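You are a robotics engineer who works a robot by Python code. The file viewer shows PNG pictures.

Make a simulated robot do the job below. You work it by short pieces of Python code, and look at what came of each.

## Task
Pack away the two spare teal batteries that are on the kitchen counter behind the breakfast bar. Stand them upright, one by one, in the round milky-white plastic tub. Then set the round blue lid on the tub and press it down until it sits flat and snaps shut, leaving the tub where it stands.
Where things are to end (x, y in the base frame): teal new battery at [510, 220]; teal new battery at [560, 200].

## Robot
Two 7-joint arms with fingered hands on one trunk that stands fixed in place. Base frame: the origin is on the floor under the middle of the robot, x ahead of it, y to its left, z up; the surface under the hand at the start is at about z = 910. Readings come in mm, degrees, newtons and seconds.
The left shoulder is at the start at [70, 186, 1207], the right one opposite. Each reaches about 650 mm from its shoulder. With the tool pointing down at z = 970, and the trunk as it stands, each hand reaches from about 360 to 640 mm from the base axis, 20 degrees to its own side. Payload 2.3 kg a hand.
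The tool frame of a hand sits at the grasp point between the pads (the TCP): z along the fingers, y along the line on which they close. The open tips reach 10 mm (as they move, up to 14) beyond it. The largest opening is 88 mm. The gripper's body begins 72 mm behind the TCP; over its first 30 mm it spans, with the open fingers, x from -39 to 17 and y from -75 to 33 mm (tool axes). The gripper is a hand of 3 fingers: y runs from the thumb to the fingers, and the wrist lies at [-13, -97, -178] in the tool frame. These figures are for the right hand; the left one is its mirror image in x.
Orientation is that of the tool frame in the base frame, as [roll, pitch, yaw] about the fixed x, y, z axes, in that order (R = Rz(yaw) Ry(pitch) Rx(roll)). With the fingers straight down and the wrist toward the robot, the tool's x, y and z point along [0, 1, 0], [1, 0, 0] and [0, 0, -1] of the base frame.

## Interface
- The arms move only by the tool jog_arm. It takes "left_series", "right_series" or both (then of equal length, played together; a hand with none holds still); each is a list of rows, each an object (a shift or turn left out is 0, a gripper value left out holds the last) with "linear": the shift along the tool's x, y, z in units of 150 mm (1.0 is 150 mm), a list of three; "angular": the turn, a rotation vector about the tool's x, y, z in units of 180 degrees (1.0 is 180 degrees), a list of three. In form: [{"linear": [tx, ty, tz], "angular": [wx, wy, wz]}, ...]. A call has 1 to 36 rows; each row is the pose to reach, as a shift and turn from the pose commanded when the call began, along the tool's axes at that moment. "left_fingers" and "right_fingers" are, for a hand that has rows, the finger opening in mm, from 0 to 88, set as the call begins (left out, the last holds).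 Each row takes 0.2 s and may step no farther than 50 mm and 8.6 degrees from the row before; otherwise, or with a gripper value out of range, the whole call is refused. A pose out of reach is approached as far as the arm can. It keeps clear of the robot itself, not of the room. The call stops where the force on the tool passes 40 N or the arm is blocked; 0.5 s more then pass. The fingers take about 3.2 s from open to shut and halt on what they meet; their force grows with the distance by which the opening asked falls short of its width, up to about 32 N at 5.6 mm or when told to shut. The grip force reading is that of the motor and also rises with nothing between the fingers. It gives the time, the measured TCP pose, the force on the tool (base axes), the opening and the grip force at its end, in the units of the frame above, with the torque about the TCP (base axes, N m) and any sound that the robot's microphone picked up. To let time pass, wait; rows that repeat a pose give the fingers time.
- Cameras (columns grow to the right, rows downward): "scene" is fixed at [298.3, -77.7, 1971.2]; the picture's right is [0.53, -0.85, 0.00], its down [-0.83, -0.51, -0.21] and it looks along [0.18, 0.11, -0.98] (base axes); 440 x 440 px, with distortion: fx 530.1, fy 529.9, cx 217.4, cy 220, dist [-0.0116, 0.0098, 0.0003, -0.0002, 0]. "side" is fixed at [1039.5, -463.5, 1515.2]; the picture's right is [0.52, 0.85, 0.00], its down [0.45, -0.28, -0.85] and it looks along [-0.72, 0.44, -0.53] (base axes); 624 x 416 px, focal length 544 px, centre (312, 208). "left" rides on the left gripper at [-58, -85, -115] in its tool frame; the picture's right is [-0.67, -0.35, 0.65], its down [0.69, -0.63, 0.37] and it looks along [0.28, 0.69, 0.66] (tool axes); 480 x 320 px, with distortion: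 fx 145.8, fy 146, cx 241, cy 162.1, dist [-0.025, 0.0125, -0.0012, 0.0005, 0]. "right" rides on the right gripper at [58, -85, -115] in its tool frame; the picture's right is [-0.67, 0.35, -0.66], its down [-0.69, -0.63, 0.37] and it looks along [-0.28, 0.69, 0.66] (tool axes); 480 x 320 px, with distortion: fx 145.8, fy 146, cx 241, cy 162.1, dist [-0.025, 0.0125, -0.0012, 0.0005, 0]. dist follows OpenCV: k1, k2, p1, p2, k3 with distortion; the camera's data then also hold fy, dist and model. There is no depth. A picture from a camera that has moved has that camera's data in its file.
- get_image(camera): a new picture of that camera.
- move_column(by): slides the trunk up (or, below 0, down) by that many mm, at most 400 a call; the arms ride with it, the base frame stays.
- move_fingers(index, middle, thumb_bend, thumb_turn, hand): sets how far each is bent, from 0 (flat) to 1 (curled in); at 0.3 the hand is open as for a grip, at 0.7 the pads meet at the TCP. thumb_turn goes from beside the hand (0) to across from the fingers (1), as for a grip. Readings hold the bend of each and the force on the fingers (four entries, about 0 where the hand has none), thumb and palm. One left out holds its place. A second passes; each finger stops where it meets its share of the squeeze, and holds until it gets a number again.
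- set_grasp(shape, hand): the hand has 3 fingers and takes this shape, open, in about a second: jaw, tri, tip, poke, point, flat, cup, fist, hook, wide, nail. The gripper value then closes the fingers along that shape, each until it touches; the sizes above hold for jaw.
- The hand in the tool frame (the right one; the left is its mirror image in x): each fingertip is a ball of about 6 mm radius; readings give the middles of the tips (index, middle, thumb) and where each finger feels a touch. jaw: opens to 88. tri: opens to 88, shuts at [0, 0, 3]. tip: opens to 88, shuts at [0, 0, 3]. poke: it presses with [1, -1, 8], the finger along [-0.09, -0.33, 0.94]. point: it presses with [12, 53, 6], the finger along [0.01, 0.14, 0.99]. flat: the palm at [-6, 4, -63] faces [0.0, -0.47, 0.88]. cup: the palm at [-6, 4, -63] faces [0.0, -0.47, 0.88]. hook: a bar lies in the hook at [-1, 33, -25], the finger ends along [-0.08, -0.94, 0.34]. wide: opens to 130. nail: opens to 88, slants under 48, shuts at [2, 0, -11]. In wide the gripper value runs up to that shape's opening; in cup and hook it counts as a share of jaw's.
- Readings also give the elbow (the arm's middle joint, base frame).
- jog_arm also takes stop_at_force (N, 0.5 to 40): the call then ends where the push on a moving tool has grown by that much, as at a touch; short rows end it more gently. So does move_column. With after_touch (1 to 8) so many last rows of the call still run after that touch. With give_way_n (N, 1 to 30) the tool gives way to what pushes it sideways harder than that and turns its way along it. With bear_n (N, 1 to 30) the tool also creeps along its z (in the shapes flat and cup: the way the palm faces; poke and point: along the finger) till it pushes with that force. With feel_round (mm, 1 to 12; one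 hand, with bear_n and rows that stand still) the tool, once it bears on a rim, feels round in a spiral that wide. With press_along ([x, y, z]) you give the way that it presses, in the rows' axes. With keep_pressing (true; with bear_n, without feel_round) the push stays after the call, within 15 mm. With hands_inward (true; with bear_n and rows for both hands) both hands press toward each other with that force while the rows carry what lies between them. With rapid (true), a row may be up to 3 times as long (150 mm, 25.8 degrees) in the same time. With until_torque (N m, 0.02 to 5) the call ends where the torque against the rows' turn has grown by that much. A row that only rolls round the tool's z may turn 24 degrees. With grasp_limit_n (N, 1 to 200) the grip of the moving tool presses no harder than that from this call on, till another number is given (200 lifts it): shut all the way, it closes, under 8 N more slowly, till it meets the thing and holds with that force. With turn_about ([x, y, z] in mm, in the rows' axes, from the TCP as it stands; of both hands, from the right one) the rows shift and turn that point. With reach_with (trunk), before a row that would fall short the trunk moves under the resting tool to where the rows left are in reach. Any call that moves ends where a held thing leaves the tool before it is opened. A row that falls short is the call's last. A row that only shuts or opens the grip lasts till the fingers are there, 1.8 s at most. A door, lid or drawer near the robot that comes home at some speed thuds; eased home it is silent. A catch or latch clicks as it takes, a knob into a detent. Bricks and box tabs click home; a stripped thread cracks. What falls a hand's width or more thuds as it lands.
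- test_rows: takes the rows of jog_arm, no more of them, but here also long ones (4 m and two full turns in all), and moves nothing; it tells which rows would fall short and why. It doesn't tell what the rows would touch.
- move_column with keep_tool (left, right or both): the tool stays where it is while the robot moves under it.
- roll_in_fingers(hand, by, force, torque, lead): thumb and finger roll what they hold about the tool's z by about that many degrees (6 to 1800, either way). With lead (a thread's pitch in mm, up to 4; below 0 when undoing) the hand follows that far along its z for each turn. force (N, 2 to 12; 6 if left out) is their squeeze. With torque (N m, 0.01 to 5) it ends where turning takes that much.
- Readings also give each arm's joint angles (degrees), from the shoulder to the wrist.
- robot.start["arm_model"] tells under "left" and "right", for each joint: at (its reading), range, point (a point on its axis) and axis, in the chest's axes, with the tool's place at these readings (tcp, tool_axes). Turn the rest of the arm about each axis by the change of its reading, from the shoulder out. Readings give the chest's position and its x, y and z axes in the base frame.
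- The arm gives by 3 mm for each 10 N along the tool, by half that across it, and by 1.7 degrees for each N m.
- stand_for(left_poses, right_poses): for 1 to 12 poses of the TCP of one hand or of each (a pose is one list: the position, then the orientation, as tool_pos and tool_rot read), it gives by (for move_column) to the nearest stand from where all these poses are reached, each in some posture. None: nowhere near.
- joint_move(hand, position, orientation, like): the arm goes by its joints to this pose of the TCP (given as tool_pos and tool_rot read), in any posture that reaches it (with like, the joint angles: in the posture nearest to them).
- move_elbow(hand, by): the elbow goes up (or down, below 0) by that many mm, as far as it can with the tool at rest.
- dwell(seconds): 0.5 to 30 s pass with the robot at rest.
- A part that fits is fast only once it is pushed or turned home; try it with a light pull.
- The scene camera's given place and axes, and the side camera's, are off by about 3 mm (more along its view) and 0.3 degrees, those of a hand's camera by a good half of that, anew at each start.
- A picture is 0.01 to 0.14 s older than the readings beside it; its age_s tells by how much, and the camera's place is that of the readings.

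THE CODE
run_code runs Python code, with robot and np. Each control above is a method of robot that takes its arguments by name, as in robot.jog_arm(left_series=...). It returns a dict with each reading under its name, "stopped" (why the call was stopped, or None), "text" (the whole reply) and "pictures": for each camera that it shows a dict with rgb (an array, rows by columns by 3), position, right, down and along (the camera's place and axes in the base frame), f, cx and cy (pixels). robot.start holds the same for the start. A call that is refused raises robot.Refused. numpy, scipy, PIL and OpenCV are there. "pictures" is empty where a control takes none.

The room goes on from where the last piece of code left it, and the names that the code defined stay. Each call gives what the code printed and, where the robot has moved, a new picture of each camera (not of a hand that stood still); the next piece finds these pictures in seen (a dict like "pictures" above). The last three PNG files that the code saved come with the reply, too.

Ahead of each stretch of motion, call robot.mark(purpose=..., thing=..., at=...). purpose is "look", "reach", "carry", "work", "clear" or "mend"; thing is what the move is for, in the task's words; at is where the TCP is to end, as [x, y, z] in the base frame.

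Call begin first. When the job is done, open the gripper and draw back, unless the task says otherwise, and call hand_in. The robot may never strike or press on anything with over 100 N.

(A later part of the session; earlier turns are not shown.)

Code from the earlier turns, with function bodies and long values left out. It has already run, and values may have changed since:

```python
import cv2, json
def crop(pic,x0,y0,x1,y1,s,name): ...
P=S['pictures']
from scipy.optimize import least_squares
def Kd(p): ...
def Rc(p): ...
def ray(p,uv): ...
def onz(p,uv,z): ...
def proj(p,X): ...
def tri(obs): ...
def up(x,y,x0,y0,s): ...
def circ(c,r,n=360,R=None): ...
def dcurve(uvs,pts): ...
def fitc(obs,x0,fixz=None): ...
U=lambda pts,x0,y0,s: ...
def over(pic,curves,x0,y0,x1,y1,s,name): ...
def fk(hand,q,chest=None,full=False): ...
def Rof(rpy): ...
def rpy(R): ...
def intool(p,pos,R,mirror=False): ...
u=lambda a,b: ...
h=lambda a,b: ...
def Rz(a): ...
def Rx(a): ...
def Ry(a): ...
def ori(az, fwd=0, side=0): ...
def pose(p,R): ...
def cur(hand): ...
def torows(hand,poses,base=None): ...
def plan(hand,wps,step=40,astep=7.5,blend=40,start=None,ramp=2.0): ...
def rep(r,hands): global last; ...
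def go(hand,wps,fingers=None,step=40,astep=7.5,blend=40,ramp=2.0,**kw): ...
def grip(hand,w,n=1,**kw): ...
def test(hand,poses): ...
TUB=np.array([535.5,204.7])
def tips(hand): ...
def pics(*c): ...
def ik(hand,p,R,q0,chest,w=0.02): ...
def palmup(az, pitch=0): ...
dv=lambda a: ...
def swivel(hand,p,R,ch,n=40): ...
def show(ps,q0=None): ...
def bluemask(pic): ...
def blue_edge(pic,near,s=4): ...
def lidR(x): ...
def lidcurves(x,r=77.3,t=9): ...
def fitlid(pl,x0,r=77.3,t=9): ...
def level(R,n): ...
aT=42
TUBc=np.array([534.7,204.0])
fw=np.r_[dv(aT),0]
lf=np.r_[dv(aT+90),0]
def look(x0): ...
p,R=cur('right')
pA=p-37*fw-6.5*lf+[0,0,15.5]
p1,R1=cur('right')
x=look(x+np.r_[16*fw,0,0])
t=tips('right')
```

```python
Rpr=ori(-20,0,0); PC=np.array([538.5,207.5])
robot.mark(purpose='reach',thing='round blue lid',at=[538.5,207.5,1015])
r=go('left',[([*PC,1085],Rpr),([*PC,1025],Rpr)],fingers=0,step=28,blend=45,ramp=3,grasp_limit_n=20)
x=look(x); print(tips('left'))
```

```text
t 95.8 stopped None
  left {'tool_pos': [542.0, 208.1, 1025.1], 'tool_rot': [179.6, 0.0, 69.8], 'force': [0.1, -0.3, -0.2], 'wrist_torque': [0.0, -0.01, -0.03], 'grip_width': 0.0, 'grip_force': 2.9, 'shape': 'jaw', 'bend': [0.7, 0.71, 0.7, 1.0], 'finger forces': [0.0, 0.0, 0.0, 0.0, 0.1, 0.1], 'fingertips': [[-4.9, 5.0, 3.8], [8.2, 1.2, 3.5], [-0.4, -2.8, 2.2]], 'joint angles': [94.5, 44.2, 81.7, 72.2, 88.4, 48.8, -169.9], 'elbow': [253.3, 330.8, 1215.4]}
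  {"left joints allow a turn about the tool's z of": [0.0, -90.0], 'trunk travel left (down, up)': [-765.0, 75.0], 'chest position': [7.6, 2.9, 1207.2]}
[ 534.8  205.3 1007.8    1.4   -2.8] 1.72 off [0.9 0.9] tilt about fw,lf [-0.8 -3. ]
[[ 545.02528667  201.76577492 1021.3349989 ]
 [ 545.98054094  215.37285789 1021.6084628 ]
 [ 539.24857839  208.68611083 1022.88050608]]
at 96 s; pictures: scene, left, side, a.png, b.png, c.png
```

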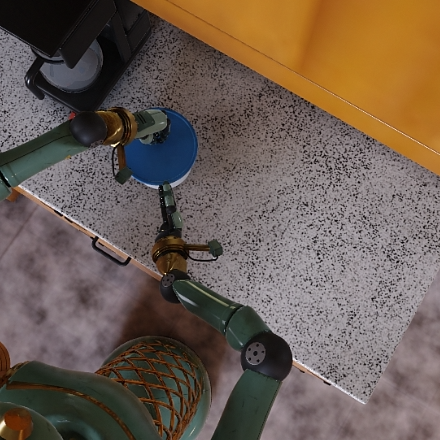

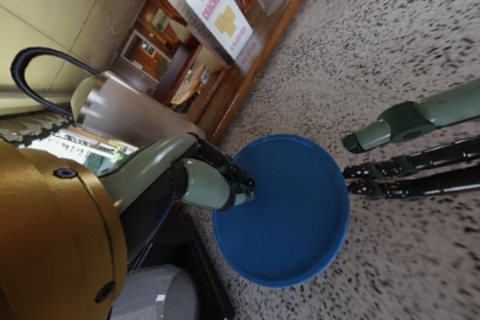

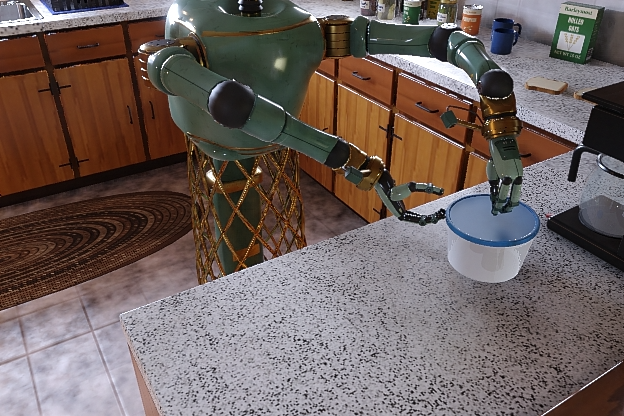

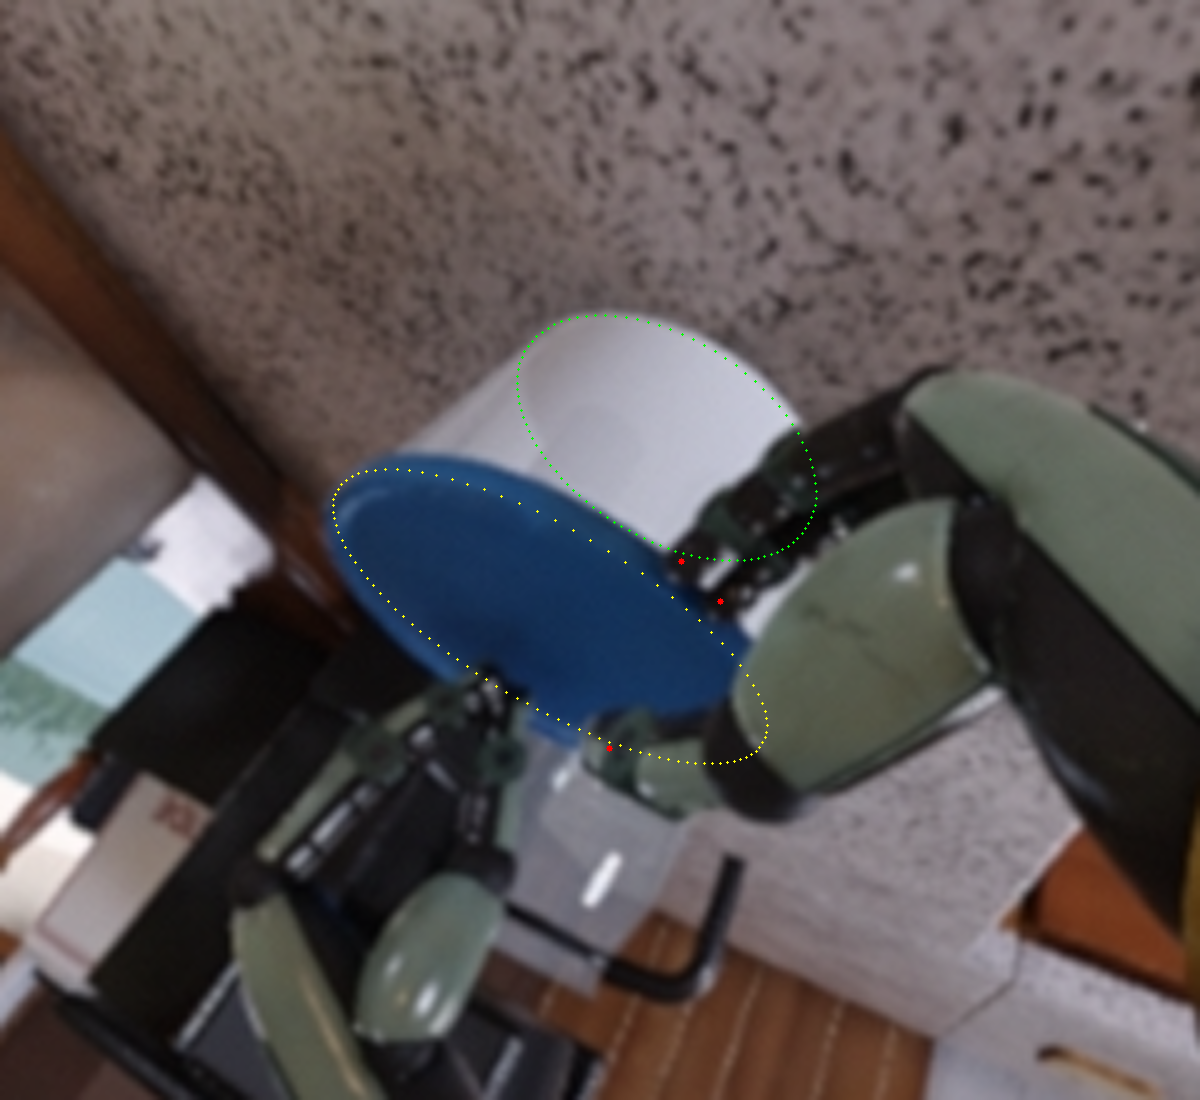

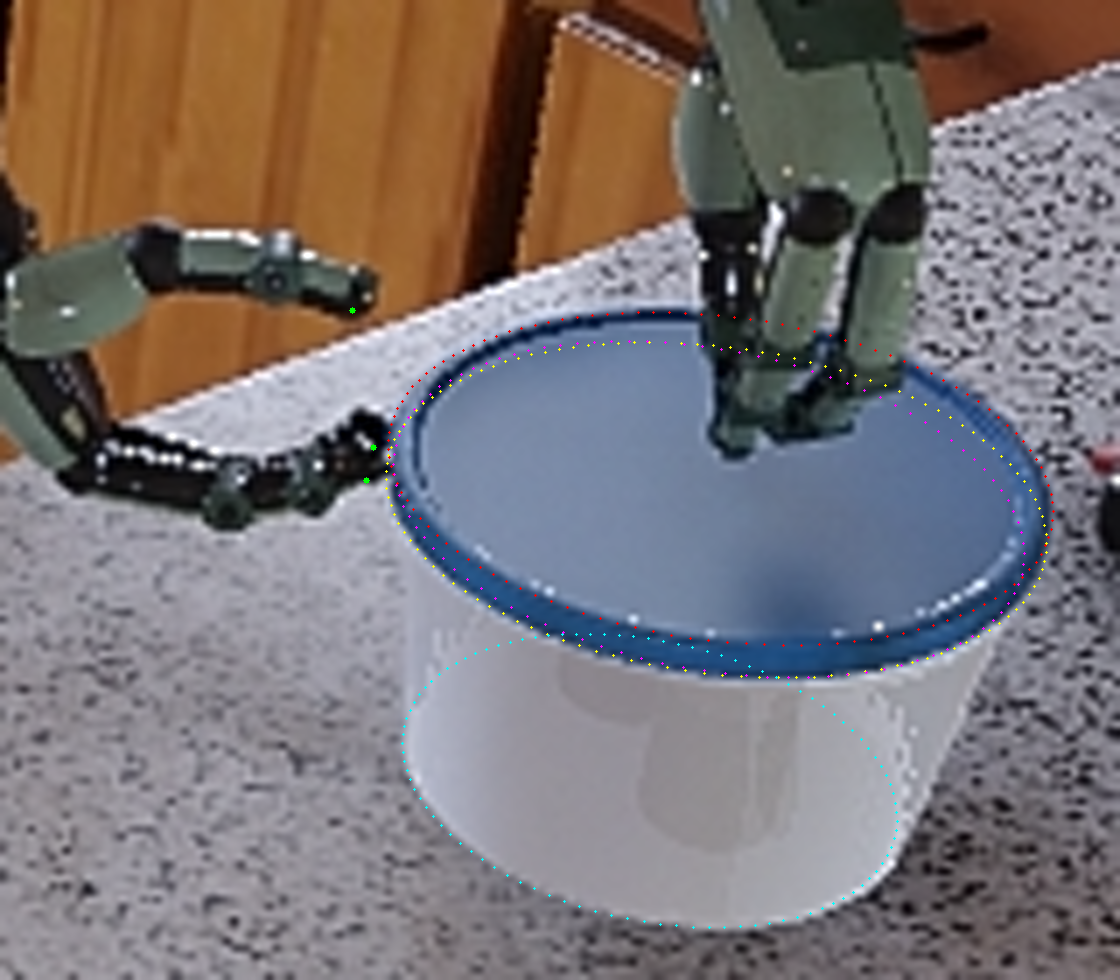

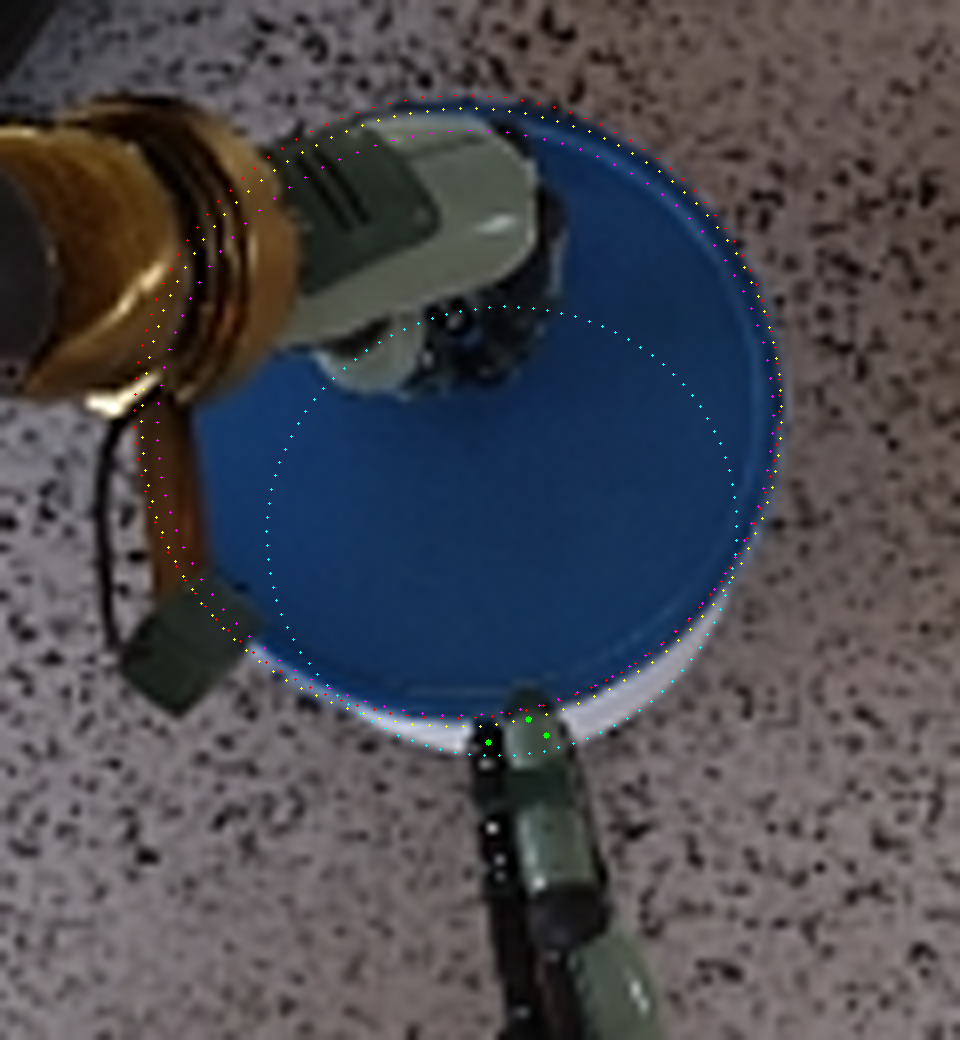

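```python
p,R=cur('left')
ps=[(p+[-2,-0.5,-3],R),(p+[-4,-1,-6],R),(p+[-5,-1,-8.5],R)]+[(p+[-5,-1,-8.5-1.5*i],R) for i in range(1,17)]
t=test('left',ps)
robot.mark(purpose='work',thing='round blue lid',at=[537,207,1010])
r=rep(robot.jog_arm(left_series=torows('left',ps),stop_at_force=28),['left','right'])
print(r['text'][-500:])
x=look(x)
```

```text
every row is in reach
left fingertips at the last pose, as now bent (base frame): [[539.0, 200.0, 988.0], [541.0, 214.0, 989.0], [533.0, 208.0, 990.0]]
t 99.7 stopped stopped in row 17 (left hand): the force on the tool changed by as much as was asked; the commanded pose now lies on the row's line, as far along as the tool got
  left {'tool_pos': [538.8, 204.9, 1014.0], 'tool_rot': [179.3, 0.1, 70.0], 'force': [-0.6, -0.2, 5.4], 'wrist_torque': [0.01, -0.05, -0.02], 'grip_width': 0.0, 'grip_force': 20.1, 'shape': 'jaw', 'bend': [0.71, 0.72, 0.7, 1.0], 'finger forces': [0.0, 0.0, 0.1, 0.0, 0.1, 0.0], 'fingertips': [[-4.2, 1.2, 2.4], [9.5, -0.2, 2.1], [2.4, 0.8, 0.2]], 'joint angles': [93.4, 44.4, 80.6, 73.3, 87.1, 46.6, -168.3], 'elbow': [249.0, 330.1, 1213.9]}
  right {'tool_pos': [473.6, 143.5, 1016.7], 'tool_rot': [-80.9, 4.4, -47.9], 'force': [0.4, -0.3, 0.8], 'wrist_torque': [-0.01, -0.01, -0.01], 'grip_width': 35.3, 'grip_force': 0.0, 'shape': 'jaw', 'bend': [0.55, 0.55, 0.52, 1.0], 'finger forces': [0.1, 0.0, 0.0, 0.0, 0.0, 0.1], 'fingertips': [[5.6, 23.0, 3.3], [-8.9, 23.0, 3.5], [0.2, -24.5, 1.4]], 'joint angles': [92.5, -2.9, 55.9, 88.6, 6.9, 39.0, 115.9], 'elbow': [296.5, -154.1, 1203.7]}
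  {"left joints allow a turn about the tool's z of": [0.0, -90.0], 'trunk travel left (down, up)': [-764.0, 76.0], 'chest position': [5.0, 0.5, 1206.3], 'stopped in row 17 (left hand)': "the force on the tool changed by as much as was asked; the commanded pose now lies on the row's line, as far along as the tool got"}
.2, -24.5, 1.4]]
right_joint angles: [92.5, -2.9, 55.9, 88.6, 6.9, 39.0, 115.9]
right_elbow: [296.5, -154.1, 1203.7]
left joints allow a turn about the tool's z of: [0.0, -90.0]
trunk travel left (down, up): [-764.0, 76.0]
chest position: [5.0, 0.5, 1206.3]
chest axes: [[1.0, -0.0002, -0.004], [0.0001, 1.0, -0.001], [0.004, 0.001, 1.0]]
stopped in row 17 (left hand): the force on the tool changed by as much as was asked; the commanded pose now lies on the row's line, as far along as the tool got
[ 535.6  205.8 1007.7    1.6   -2.9] 1.56 off [1.9 0.7] tilt about fw,lf [-0.7 -3.2]
at 100 s; pictures: scene, left, side, a.png, b.png, c.png
```

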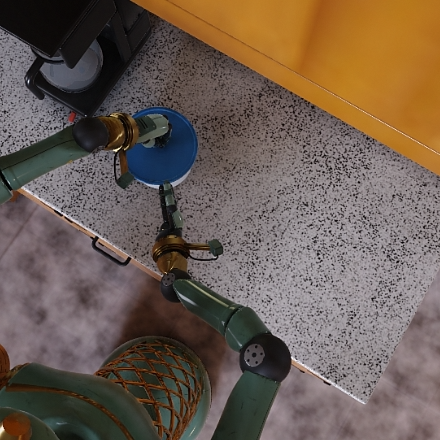

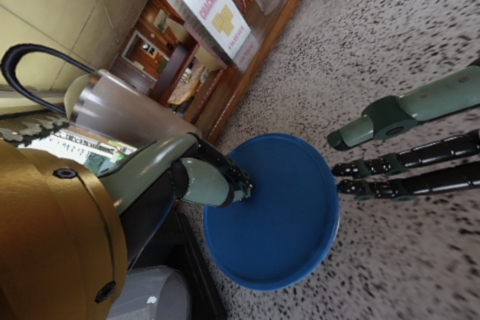

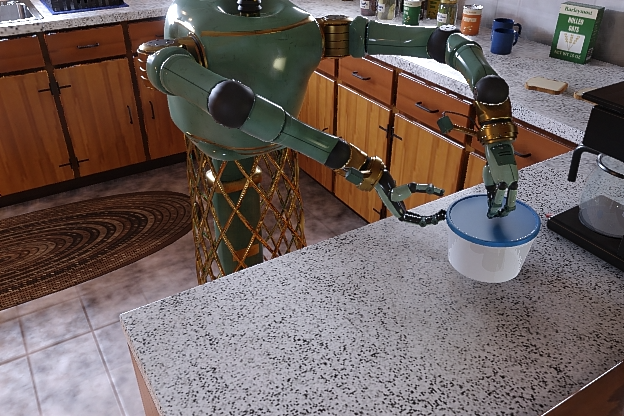

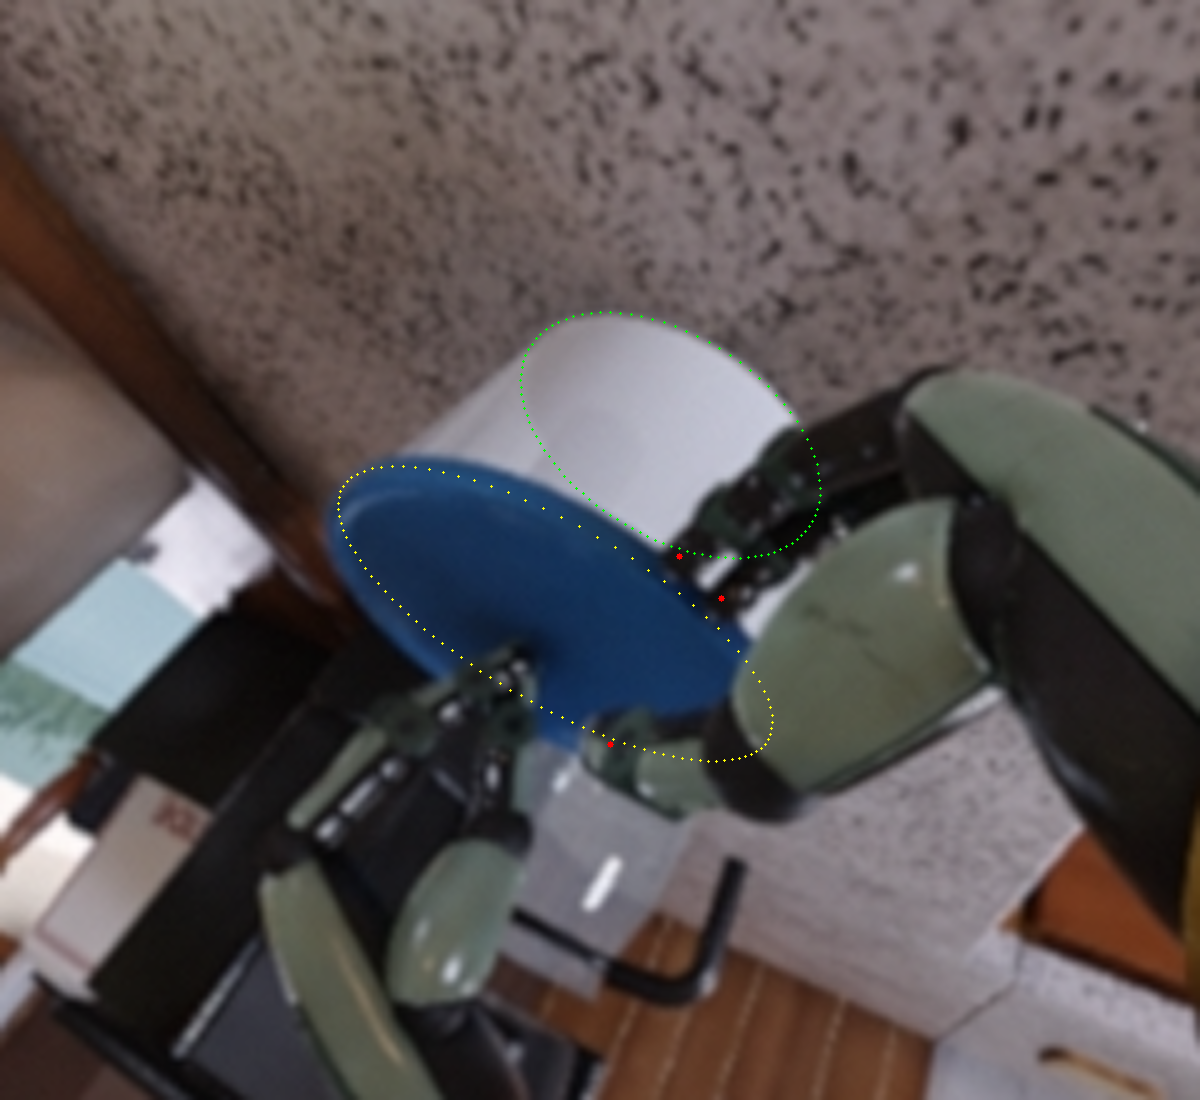

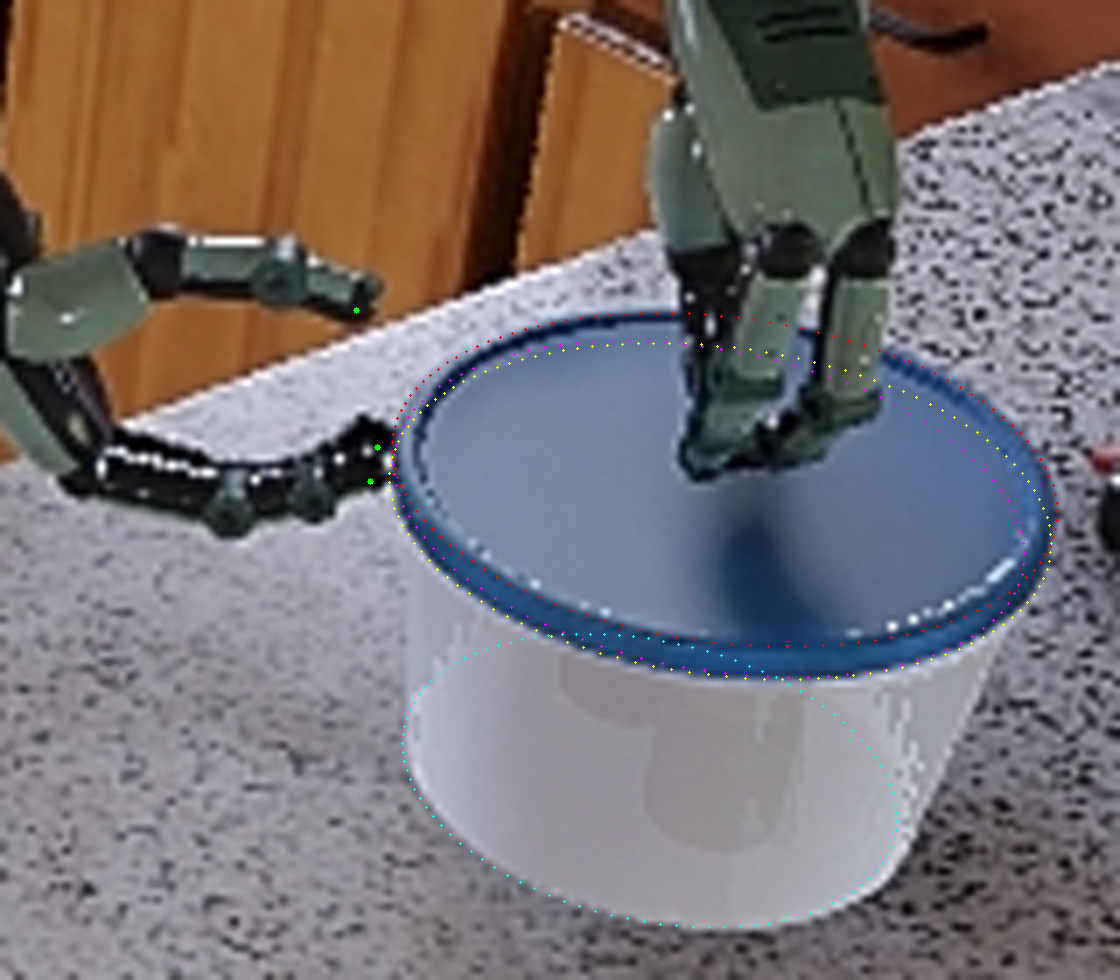

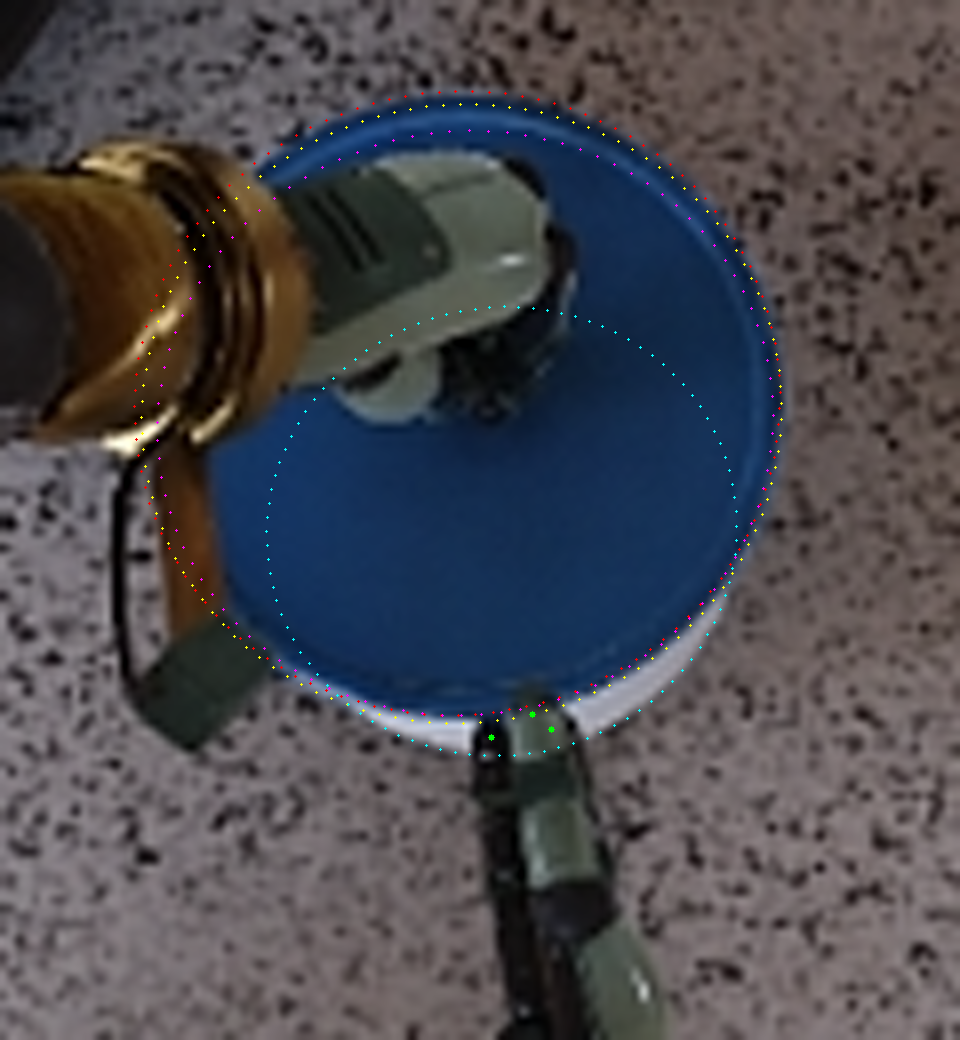

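```python
p,R=cur('left'); pr_,Rr_=cur('right')
Rpr=ori(-10,0,0); C=np.array([536.5,205.8,0])
tgt=C+25*fw+[0,0,p[2]+3]
psl=plan('left',[(p+[0,0,9]+3*fw,R),(tgt+[0,0,6]-3*fw,Rpr),(tgt,Rpr)],step=9,astep=4,blend=6,ramp=1.5)
n=len(psl); psr=[(pr_-25*fw*(0.5-0.5*np.cos(np.pi*(i+1)/n)),Rr_) for i in range(n)]
t=test('left',psl+[(tgt-[0,0,20],Rpr)])
if t['text'].startswith('every row'):
    robot.mark(purpose='work',thing='round blue lid',at=[float(tgt[0]),float(tgt[1]),1009])
    r=rep(robot.jog_arm(left_series=torows('left',psl),right_series=torows('right',psr)),['left'])
    r=rep(robot.jog_arm(left_series=[{'linear':[0,0,0]}]*6,bear_n=8),['left'])
    x=look(x)
```

```text
every row is in reach
left fingertips at the last pose, as now bent (base frame): [[555.0, 220.0, 992.0], [555.0, 234.0, 992.0], [555.0, 226.0, 993.0]]
t 101.5 stopped None
  left {'tool_pos': [553.9, 222.2, 1016.2], 'tool_rot': [-179.7, 0.0, 80.1], 'force': [-0.8, 0.2, 4.3], 'wrist_torque': [-0.05, -0.01, 0.01], 'grip_width': 0.0, 'grip_force': 2.7, 'shape': 'jaw', 'bend': [0.7, 0.72, 0.73, 1.0], 'finger forces': [8.5, 0.1, 0.1, 0.0, 0.0, 0.0], 'fingertips': [[-6.3, 2.3, 3.6], [10.0, -0.7, 2.1], [1.5, 0.7, -0.3]], 'touch': [[-4.0, 3.6, 5.6], None, None], 'joint angles': [94.8, 41.4, 78.5, 67.8, 83.8, 48.5, -158.9], 'elbow': [257.9, 320.5, 1218.2]}
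  {"left joints allow a turn about the tool's z of": [0.0, -80.0], "right joints allow a turn about the tool's z of": [130.0, -90.0], 'trunk travel left (down, up)': [-764.0, 76.0], 'chest position': [3.1, 1.3, 1206.0]}
t 103.2 stopped None
  left {'tool_pos': [553.6, 223.3, 1016.0], 'tool_rot': [-179.9, 0.0, 80.1], 'force': [0.1, 2.4, 8.8], 'mean force': [0.36, 1.22, 7.82], 'wrist_torque': [-0.03, -0.06, -0.01], 'grip_width': 0.0, 'grip_force': 3.3, 'shape': 'jaw', 'bend': [0.7, 0.72, 0.75, 1.0], 'finger forces': [11.4, 0.1, 0.1, 0.0, 0.0, 0.0], 'fingertips': [[-7.4, 1.9, 3.4], [10.5, -0.1, 2.5], [0.7, -1.4, -0.5]], 'touch': [[-5.1, 4.1, 7.9], None, None], 'joint angles': [94.6, 41.2, 78.5, 67.4, 83.8, 48.2, -159.0], 'elbow': [255.5, 320.0, 1219.3]}
  {"left joints allow a turn about the tool's z of": [0.0, -80.0], 'trunk travel left (down, up)': [-764.0, 76.0], 'chest position': [4.8, 3.5, 1206.6]}
[ 535.5  205.5 1010.    -1.1    0.7] 3.21 off [1.6 0.6] tilt about fw,lf [-0.3  1.3]
at 103 s; pictures: scene, right, left, side, a.png, b.png, c.png
```

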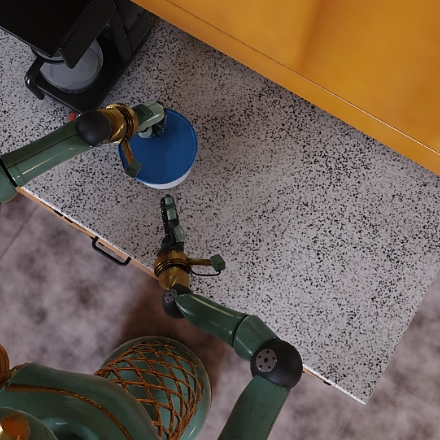

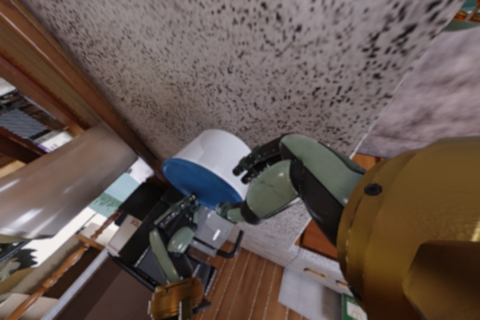

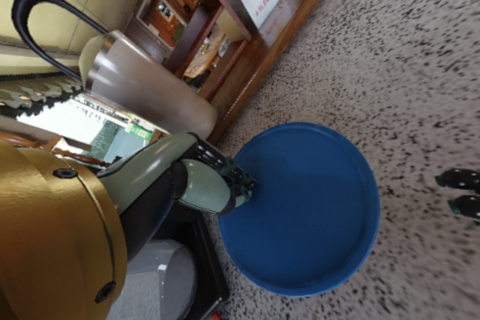

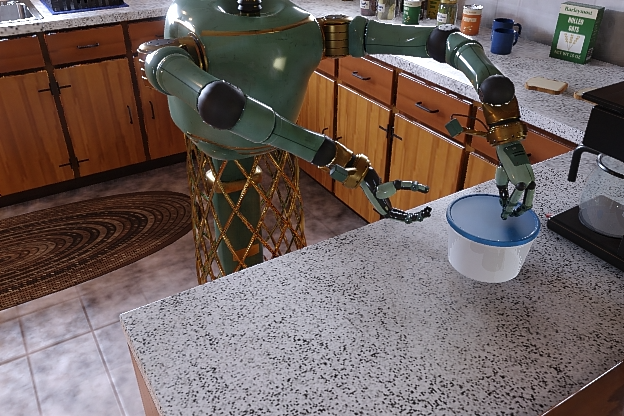

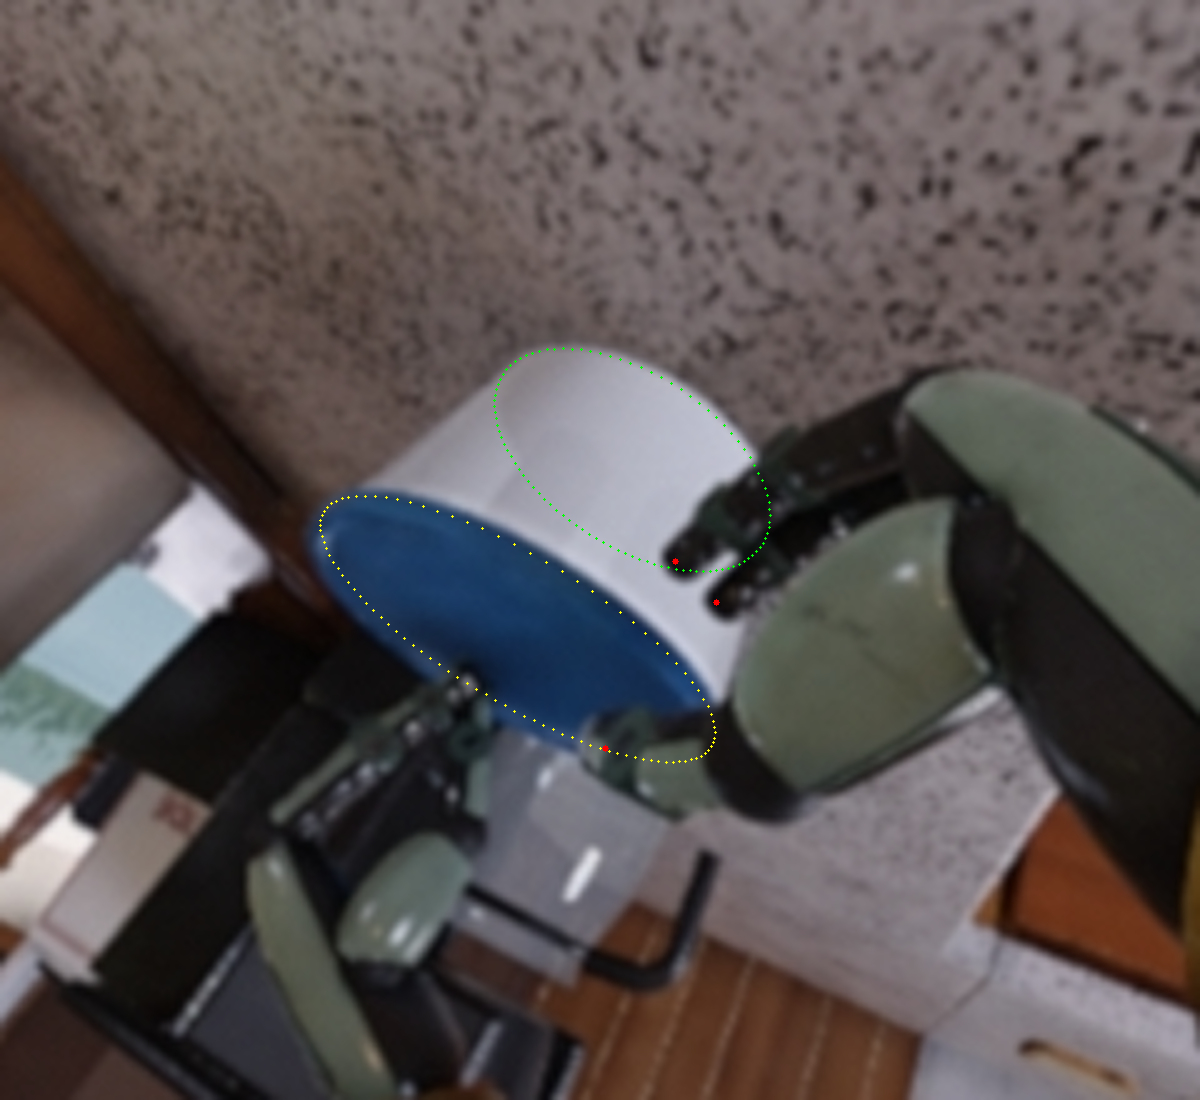

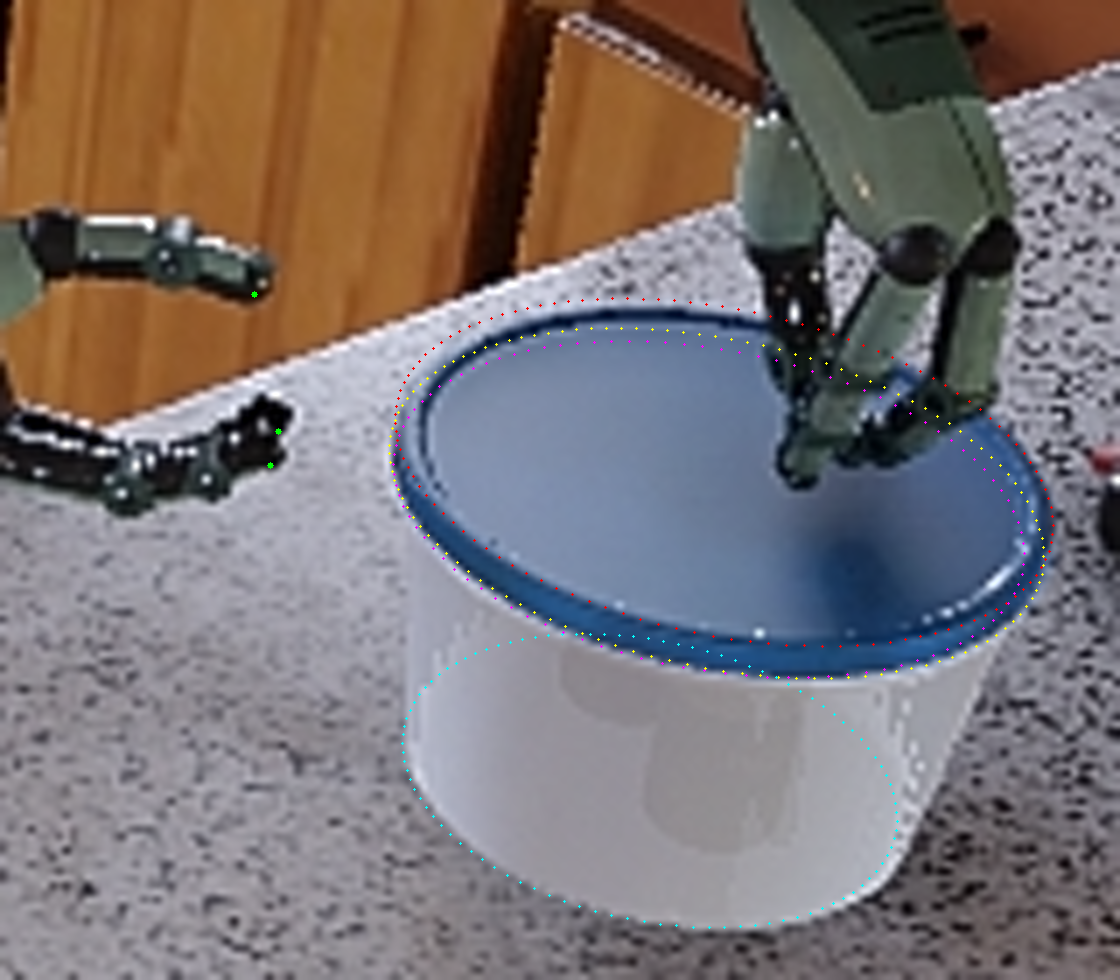

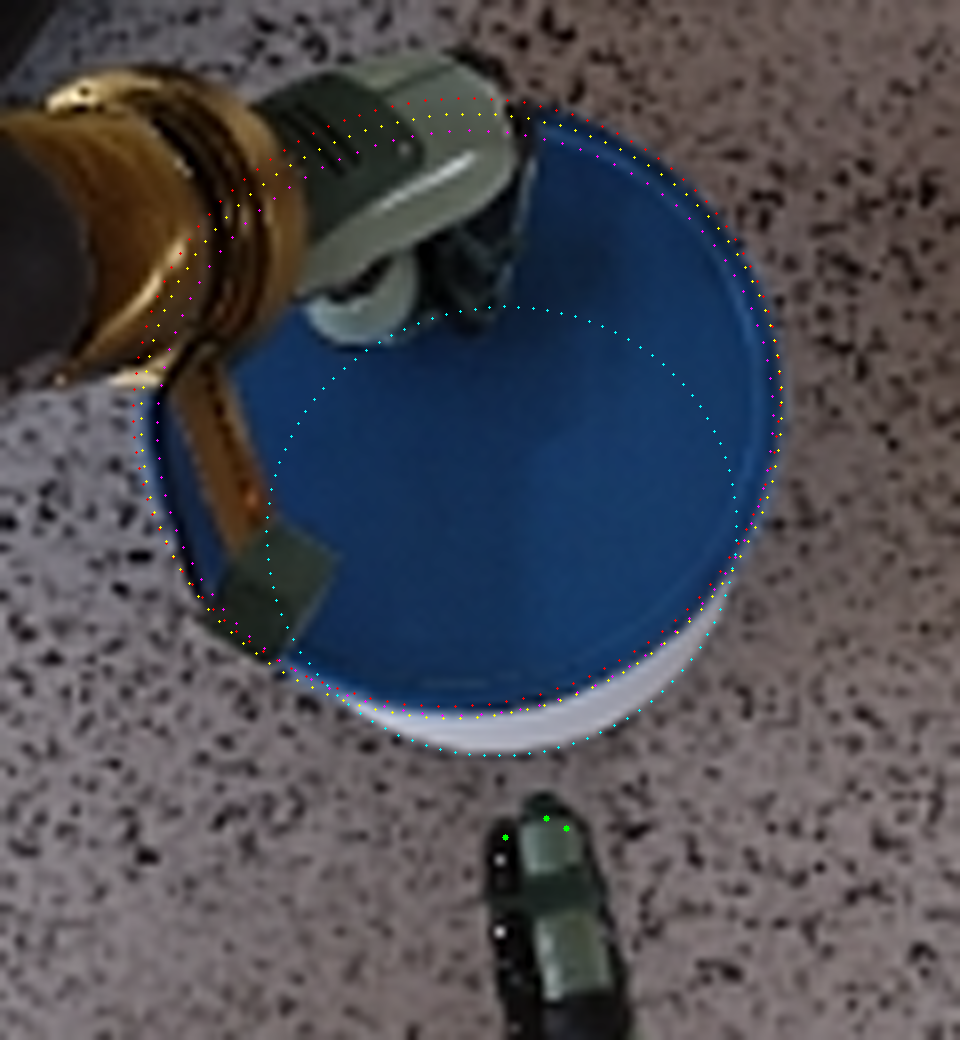

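```python
from scipy.ndimage import map_coordinates, gaussian_filter1d
def sil(p,x,r,t):
    uv=proj(p,np.vstack(lidcurves(x,r,t))); idx=cv2.convexHull(uv.astype(np.float32),returnPoints=False)[:,0]; return uv[idx]
def edges(p,x,r,t,span=3.5):
    im=np.asarray(p['rgb']).astype(float); ch=im[...,2]-0.5*(im[...,0]+im[...,1])
    uv=sil(p,x,r,t); c=uv.mean(0); tg=np.roll(uv,-1,0)-np.roll(uv,1,0); nn=np.c_[tg[:,1],-tg[:,0]]; nn/=np.linalg.norm(nn,axis=1)[:,None]
    nn*=np.sign(((uv-c)*nn).sum(1))[:,None]; s=np.arange(-span,span+.01,.1); out=[]
    for u,n in zip(uv,nn):
        v=map_coordinates(ch,[u[1]+s*n[1],u[0]+s*n[0]],order=1)
        a=np.median(v[:15]); b=np.median(v[-8:])
        if a-b<22 or a<28: continue
        th=(a+b)/2; k=np.where(v>th)[0][-1]
        if k<len(s)-1: out.append(u+n*(s[k]+.1*(v[k]-th)/(v[k]-v[k+1])))
    return np.array(out)
def fit2(pl,x0,r=78.0,t=9):
    x=np.array(x0,float)
    for it in range(3):
        E=[edges(p,x,r,t) for p in pl]
        s=least_squares(lambda x:np.concatenate([dcurve(sil(p,x,r,t),e) for p,e in zip(pl,E)]),x,loss='cauchy',f_scale=0.3); x=s.x
    return x,np.median(np.abs(s.fun)),[len(e) for e in E]
for r_ in (77,77.5,78,78.5):
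    for t_ in (8,9,10): print(r_,t_,[np.round(a,2) for a in fit2([P['scene'],P['side']],[377.6,-301,921.6,0.1,0.1],r_,t_)])
hr,si,sc,hl=pics('right','side','scene','left'); lvl=(hr,si,sc,hl)
print([np.round(a,2) for a in fit2([sc,si],[536,205,1008,0.1,0.1])])
# tub shift: lower body in the side picture against the empty start picture
def tubfit(sc,si,x0=(534.9,203.9)):
    obs=[]
    for p,a0,a1 in ((sc,195,255),(si,-110,0)):
        g=np.asarray(p['rgb']).astype(float).mean(2); pts=[]
        for a in np.arange(a0,a1,2):
            rr=np.arange(54,70,.1); uv=proj(p,np.c_[np.array(x0)+rr[:,None]*dv(a),np.full(len(rr),914.5)])
            v=gaussian_filter1d(map_coordinates(g,[uv[:,1],uv[:,0]],order=3),6); pts.append(uv[np.argmin(np.diff(v))])
        obs.append((p,np.array(pts)))
    s=least_squares(lambda c:np.concatenate([dcurve(proj(p,circ([*c,914.5],61.3)),e) for p,e in obs]),x0,loss='cauchy',f_scale=.3); return s.x
T0=tubfit(P['scene'],P['side']); print(T0,tubfit(sc,si)-T0)
crop(si,435,185,550,290,10,'a.png'); crop(hr,150,115,260,225,10,'b.png')
```

```text
77 8 [array([ 376.81, -300.88,  921.35,    0.21,    0.33]), np.float64(0.11), array([122, 122])]
77 9 [array([ 376.74, -300.83,  921.76,    0.19,   -0.08]), np.float64(0.11), array([122, 122])]
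77 10 [array([ 376.67, -300.77,  922.19,    0.17,   -0.49]), np.float64(0.13), array([122, 122])]
77.5 8 [array([ 376.61, -300.83,  921.17,    0.49,   -0.09]), np.float64(0.23), array([122, 122])]
77.5 9 [array([ 376.43, -300.75,  921.51,    0.46,   -0.49]), np.float64(0.25), array([122, 122])]
77.5 10 [array([ 376.29, -300.61,  921.88,    0.39,   -0.88]), np.float64(0.28), array([122, 122])]
78 8 [array([ 376.07, -300.29,  920.66,    0.29,   -0.38]), np.float64(0.32), array([122, 122])]
78 9 [array([ 375.87, -300.22,  921.01,    0.31,   -0.8 ]), np.float64(0.32), array([122, 122])]
78 10 [array([ 375.73, -300.05,  921.36,    0.19,   -1.17]), np.float64(0.33), array([122, 122])]
78.5 8 [array([ 375.67, -299.74,  920.23,    0.02,   -0.65]), np.float64(0.38), array([122, 122])]
78.5 9 [array([ 375.47, -299.67,  920.58,    0.06,   -1.07]), np.float64(0.4), array([122, 122])]
78.5 10 [array([ 375.34, -299.47,  920.93,   -0.12,   -1.42]), np.float64(0.42), array([122, 122])]
[array([ 535.44,  206.59, 1008.65,   -1.63,   -0.  ]), np.float64(0.31), array([ 75, 101])]
[534.01067785 203.17294572] [1.89675627 1.38909861]
at 103 s; pictures: a.png, b.png
```

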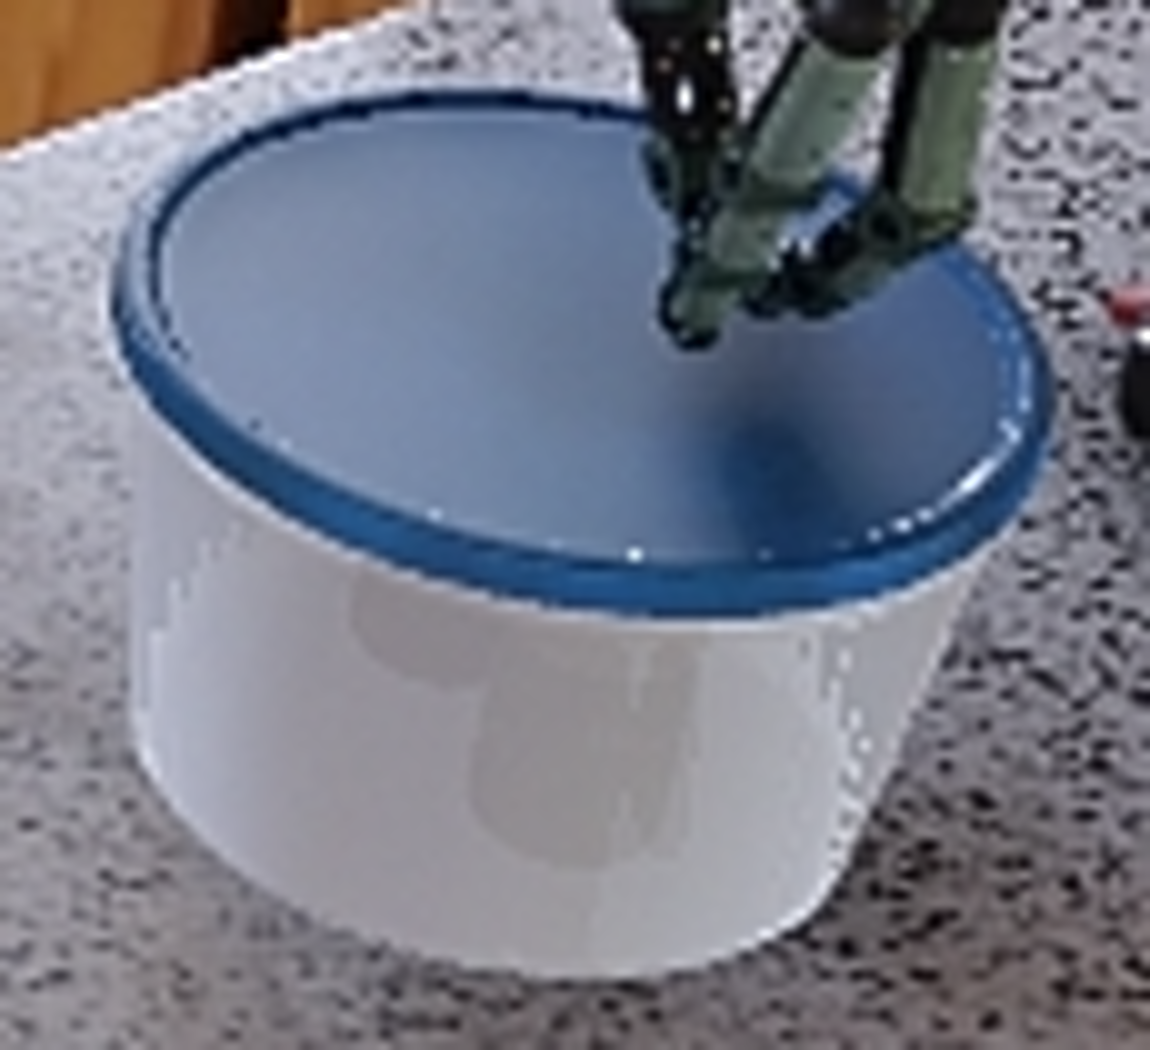

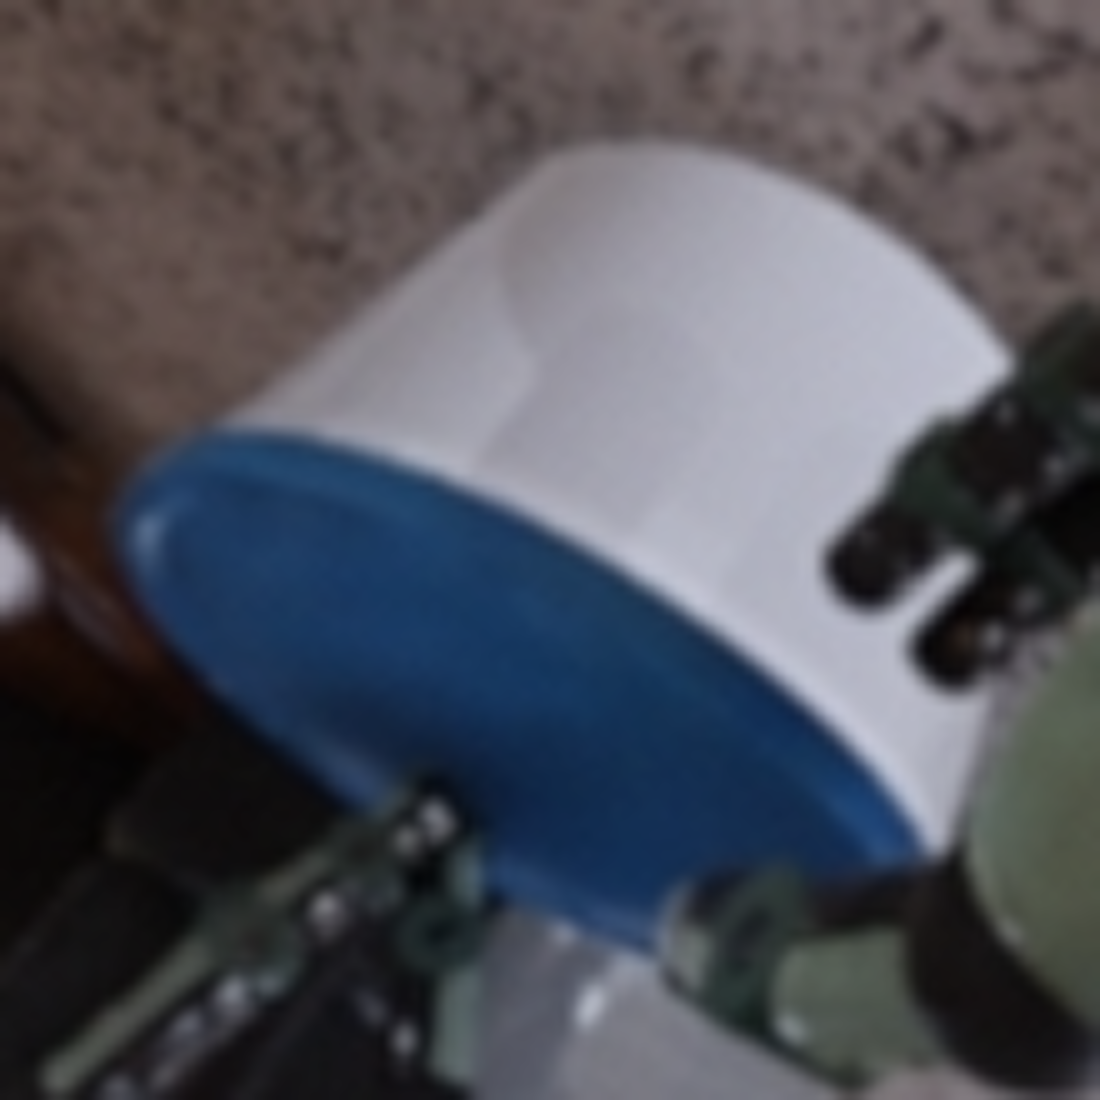

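```python
def look2(x0=(536,205,1008,0.1,0.1)):
    hr,si,sc,hl=pics('right','side','scene','left')
    x,e,n=fit2([sc,si],x0,77,9); T=TUBc+tubfit(sc,si,(536.5,205))-T0
    print('lid',np.round(x,1),round(e,2),n,'tub',np.round(T,1),'off fw,lf',np.round([(x[:2]-T)@fw[:2],(x[:2]-T)@lf[:2]],1),'tilt about fw,lf',np.round([x[3:]@fw[:2],x[3:]@lf[:2]],1))
    crop(si,435,185,550,290,10,'a.png'); crop(hr,150,115,260,225,10,'b.png')
    return x
look2()
r=rep(robot.jog_arm(left_series=[{'linear':[0,0,0]}]*9,bear_n=28),['left'])
print(r['text'][-400:])
x=look2()
```

```text
lid [ 535.4  205.7 1009.1   -0.9   -0.1] 0.19 [69, 103] tub [536.7 205.3] off fw,lf [-0.7  1.1] tilt about fw,lf [-0.7  0.5]
t 105.5 stopped None
  left {'tool_pos': [554.3, 221.4, 1014.4], 'tool_rot': [179.3, 0.2, 80.2], 'force': [3.3, 4.0, 27.5], 'mean force': [3.07, 3.3, 25.1], 'wrist_torque': [-0.04, -0.09, 0.04], 'grip_width': 0.0, 'grip_force': 3.6, 'shape': 'jaw', 'bend': [0.71, 0.72, 0.66, 1.0], 'finger forces': [22.9, 11.1, 0.1, 0.0, 0.0, 0.1], 'fingertips': [[-7.0, 0.5, 3.1], [10.2, -1.7, 2.0], [1.9, -2.0, -1.0]], 'touch': [[-4.4, 3.8, 8.7], [7.3, -1.8, 6.0], None], 'joint angles': [93.7, 40.4, 78.7, 65.5, 84.1, 47.0, -159.9], 'elbow': [259.5, 316.7, 1212.4]}
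  {"left joints allow a turn about the tool's z of": [0.0, -80.0], 'trunk travel left (down, up)': [-764.0, 76.0], 'chest position': [0.7, 1.5, 1207.5]}
0, 0.0]
right_fingertips: [[5.6, 23.0, 3.3], [-8.9, 23.0, 3.5], [0.2, -24.5, 1.4]]
right_joint angles: [92.6, 1.3, 55.8, 96.9, 4.3, 43.7, 116.6]
right_elbow: [298.5, -170.3, 1203.9]
left joints allow a turn about the tool's z of: [0.0, -80.0]
trunk travel left (down, up): [-764.0, 76.0]
chest position: [0.7, 1.5, 1207.5]
chest axes: [[1.0, 0.0, 0.0003], [0.0, 1.0, -0.0005], [-0.0003, 0.0005, 1.0]]
lid [ 535.2  205.7 1009.    -0.9   -0.2] 0.22 [72, 102] tub [536.6 205.2] off fw,lf [-0.7  1.2] tilt about fw,lf [-0.8  0.5]
at 106 s; pictures: scene, side, a.png, b.png
```

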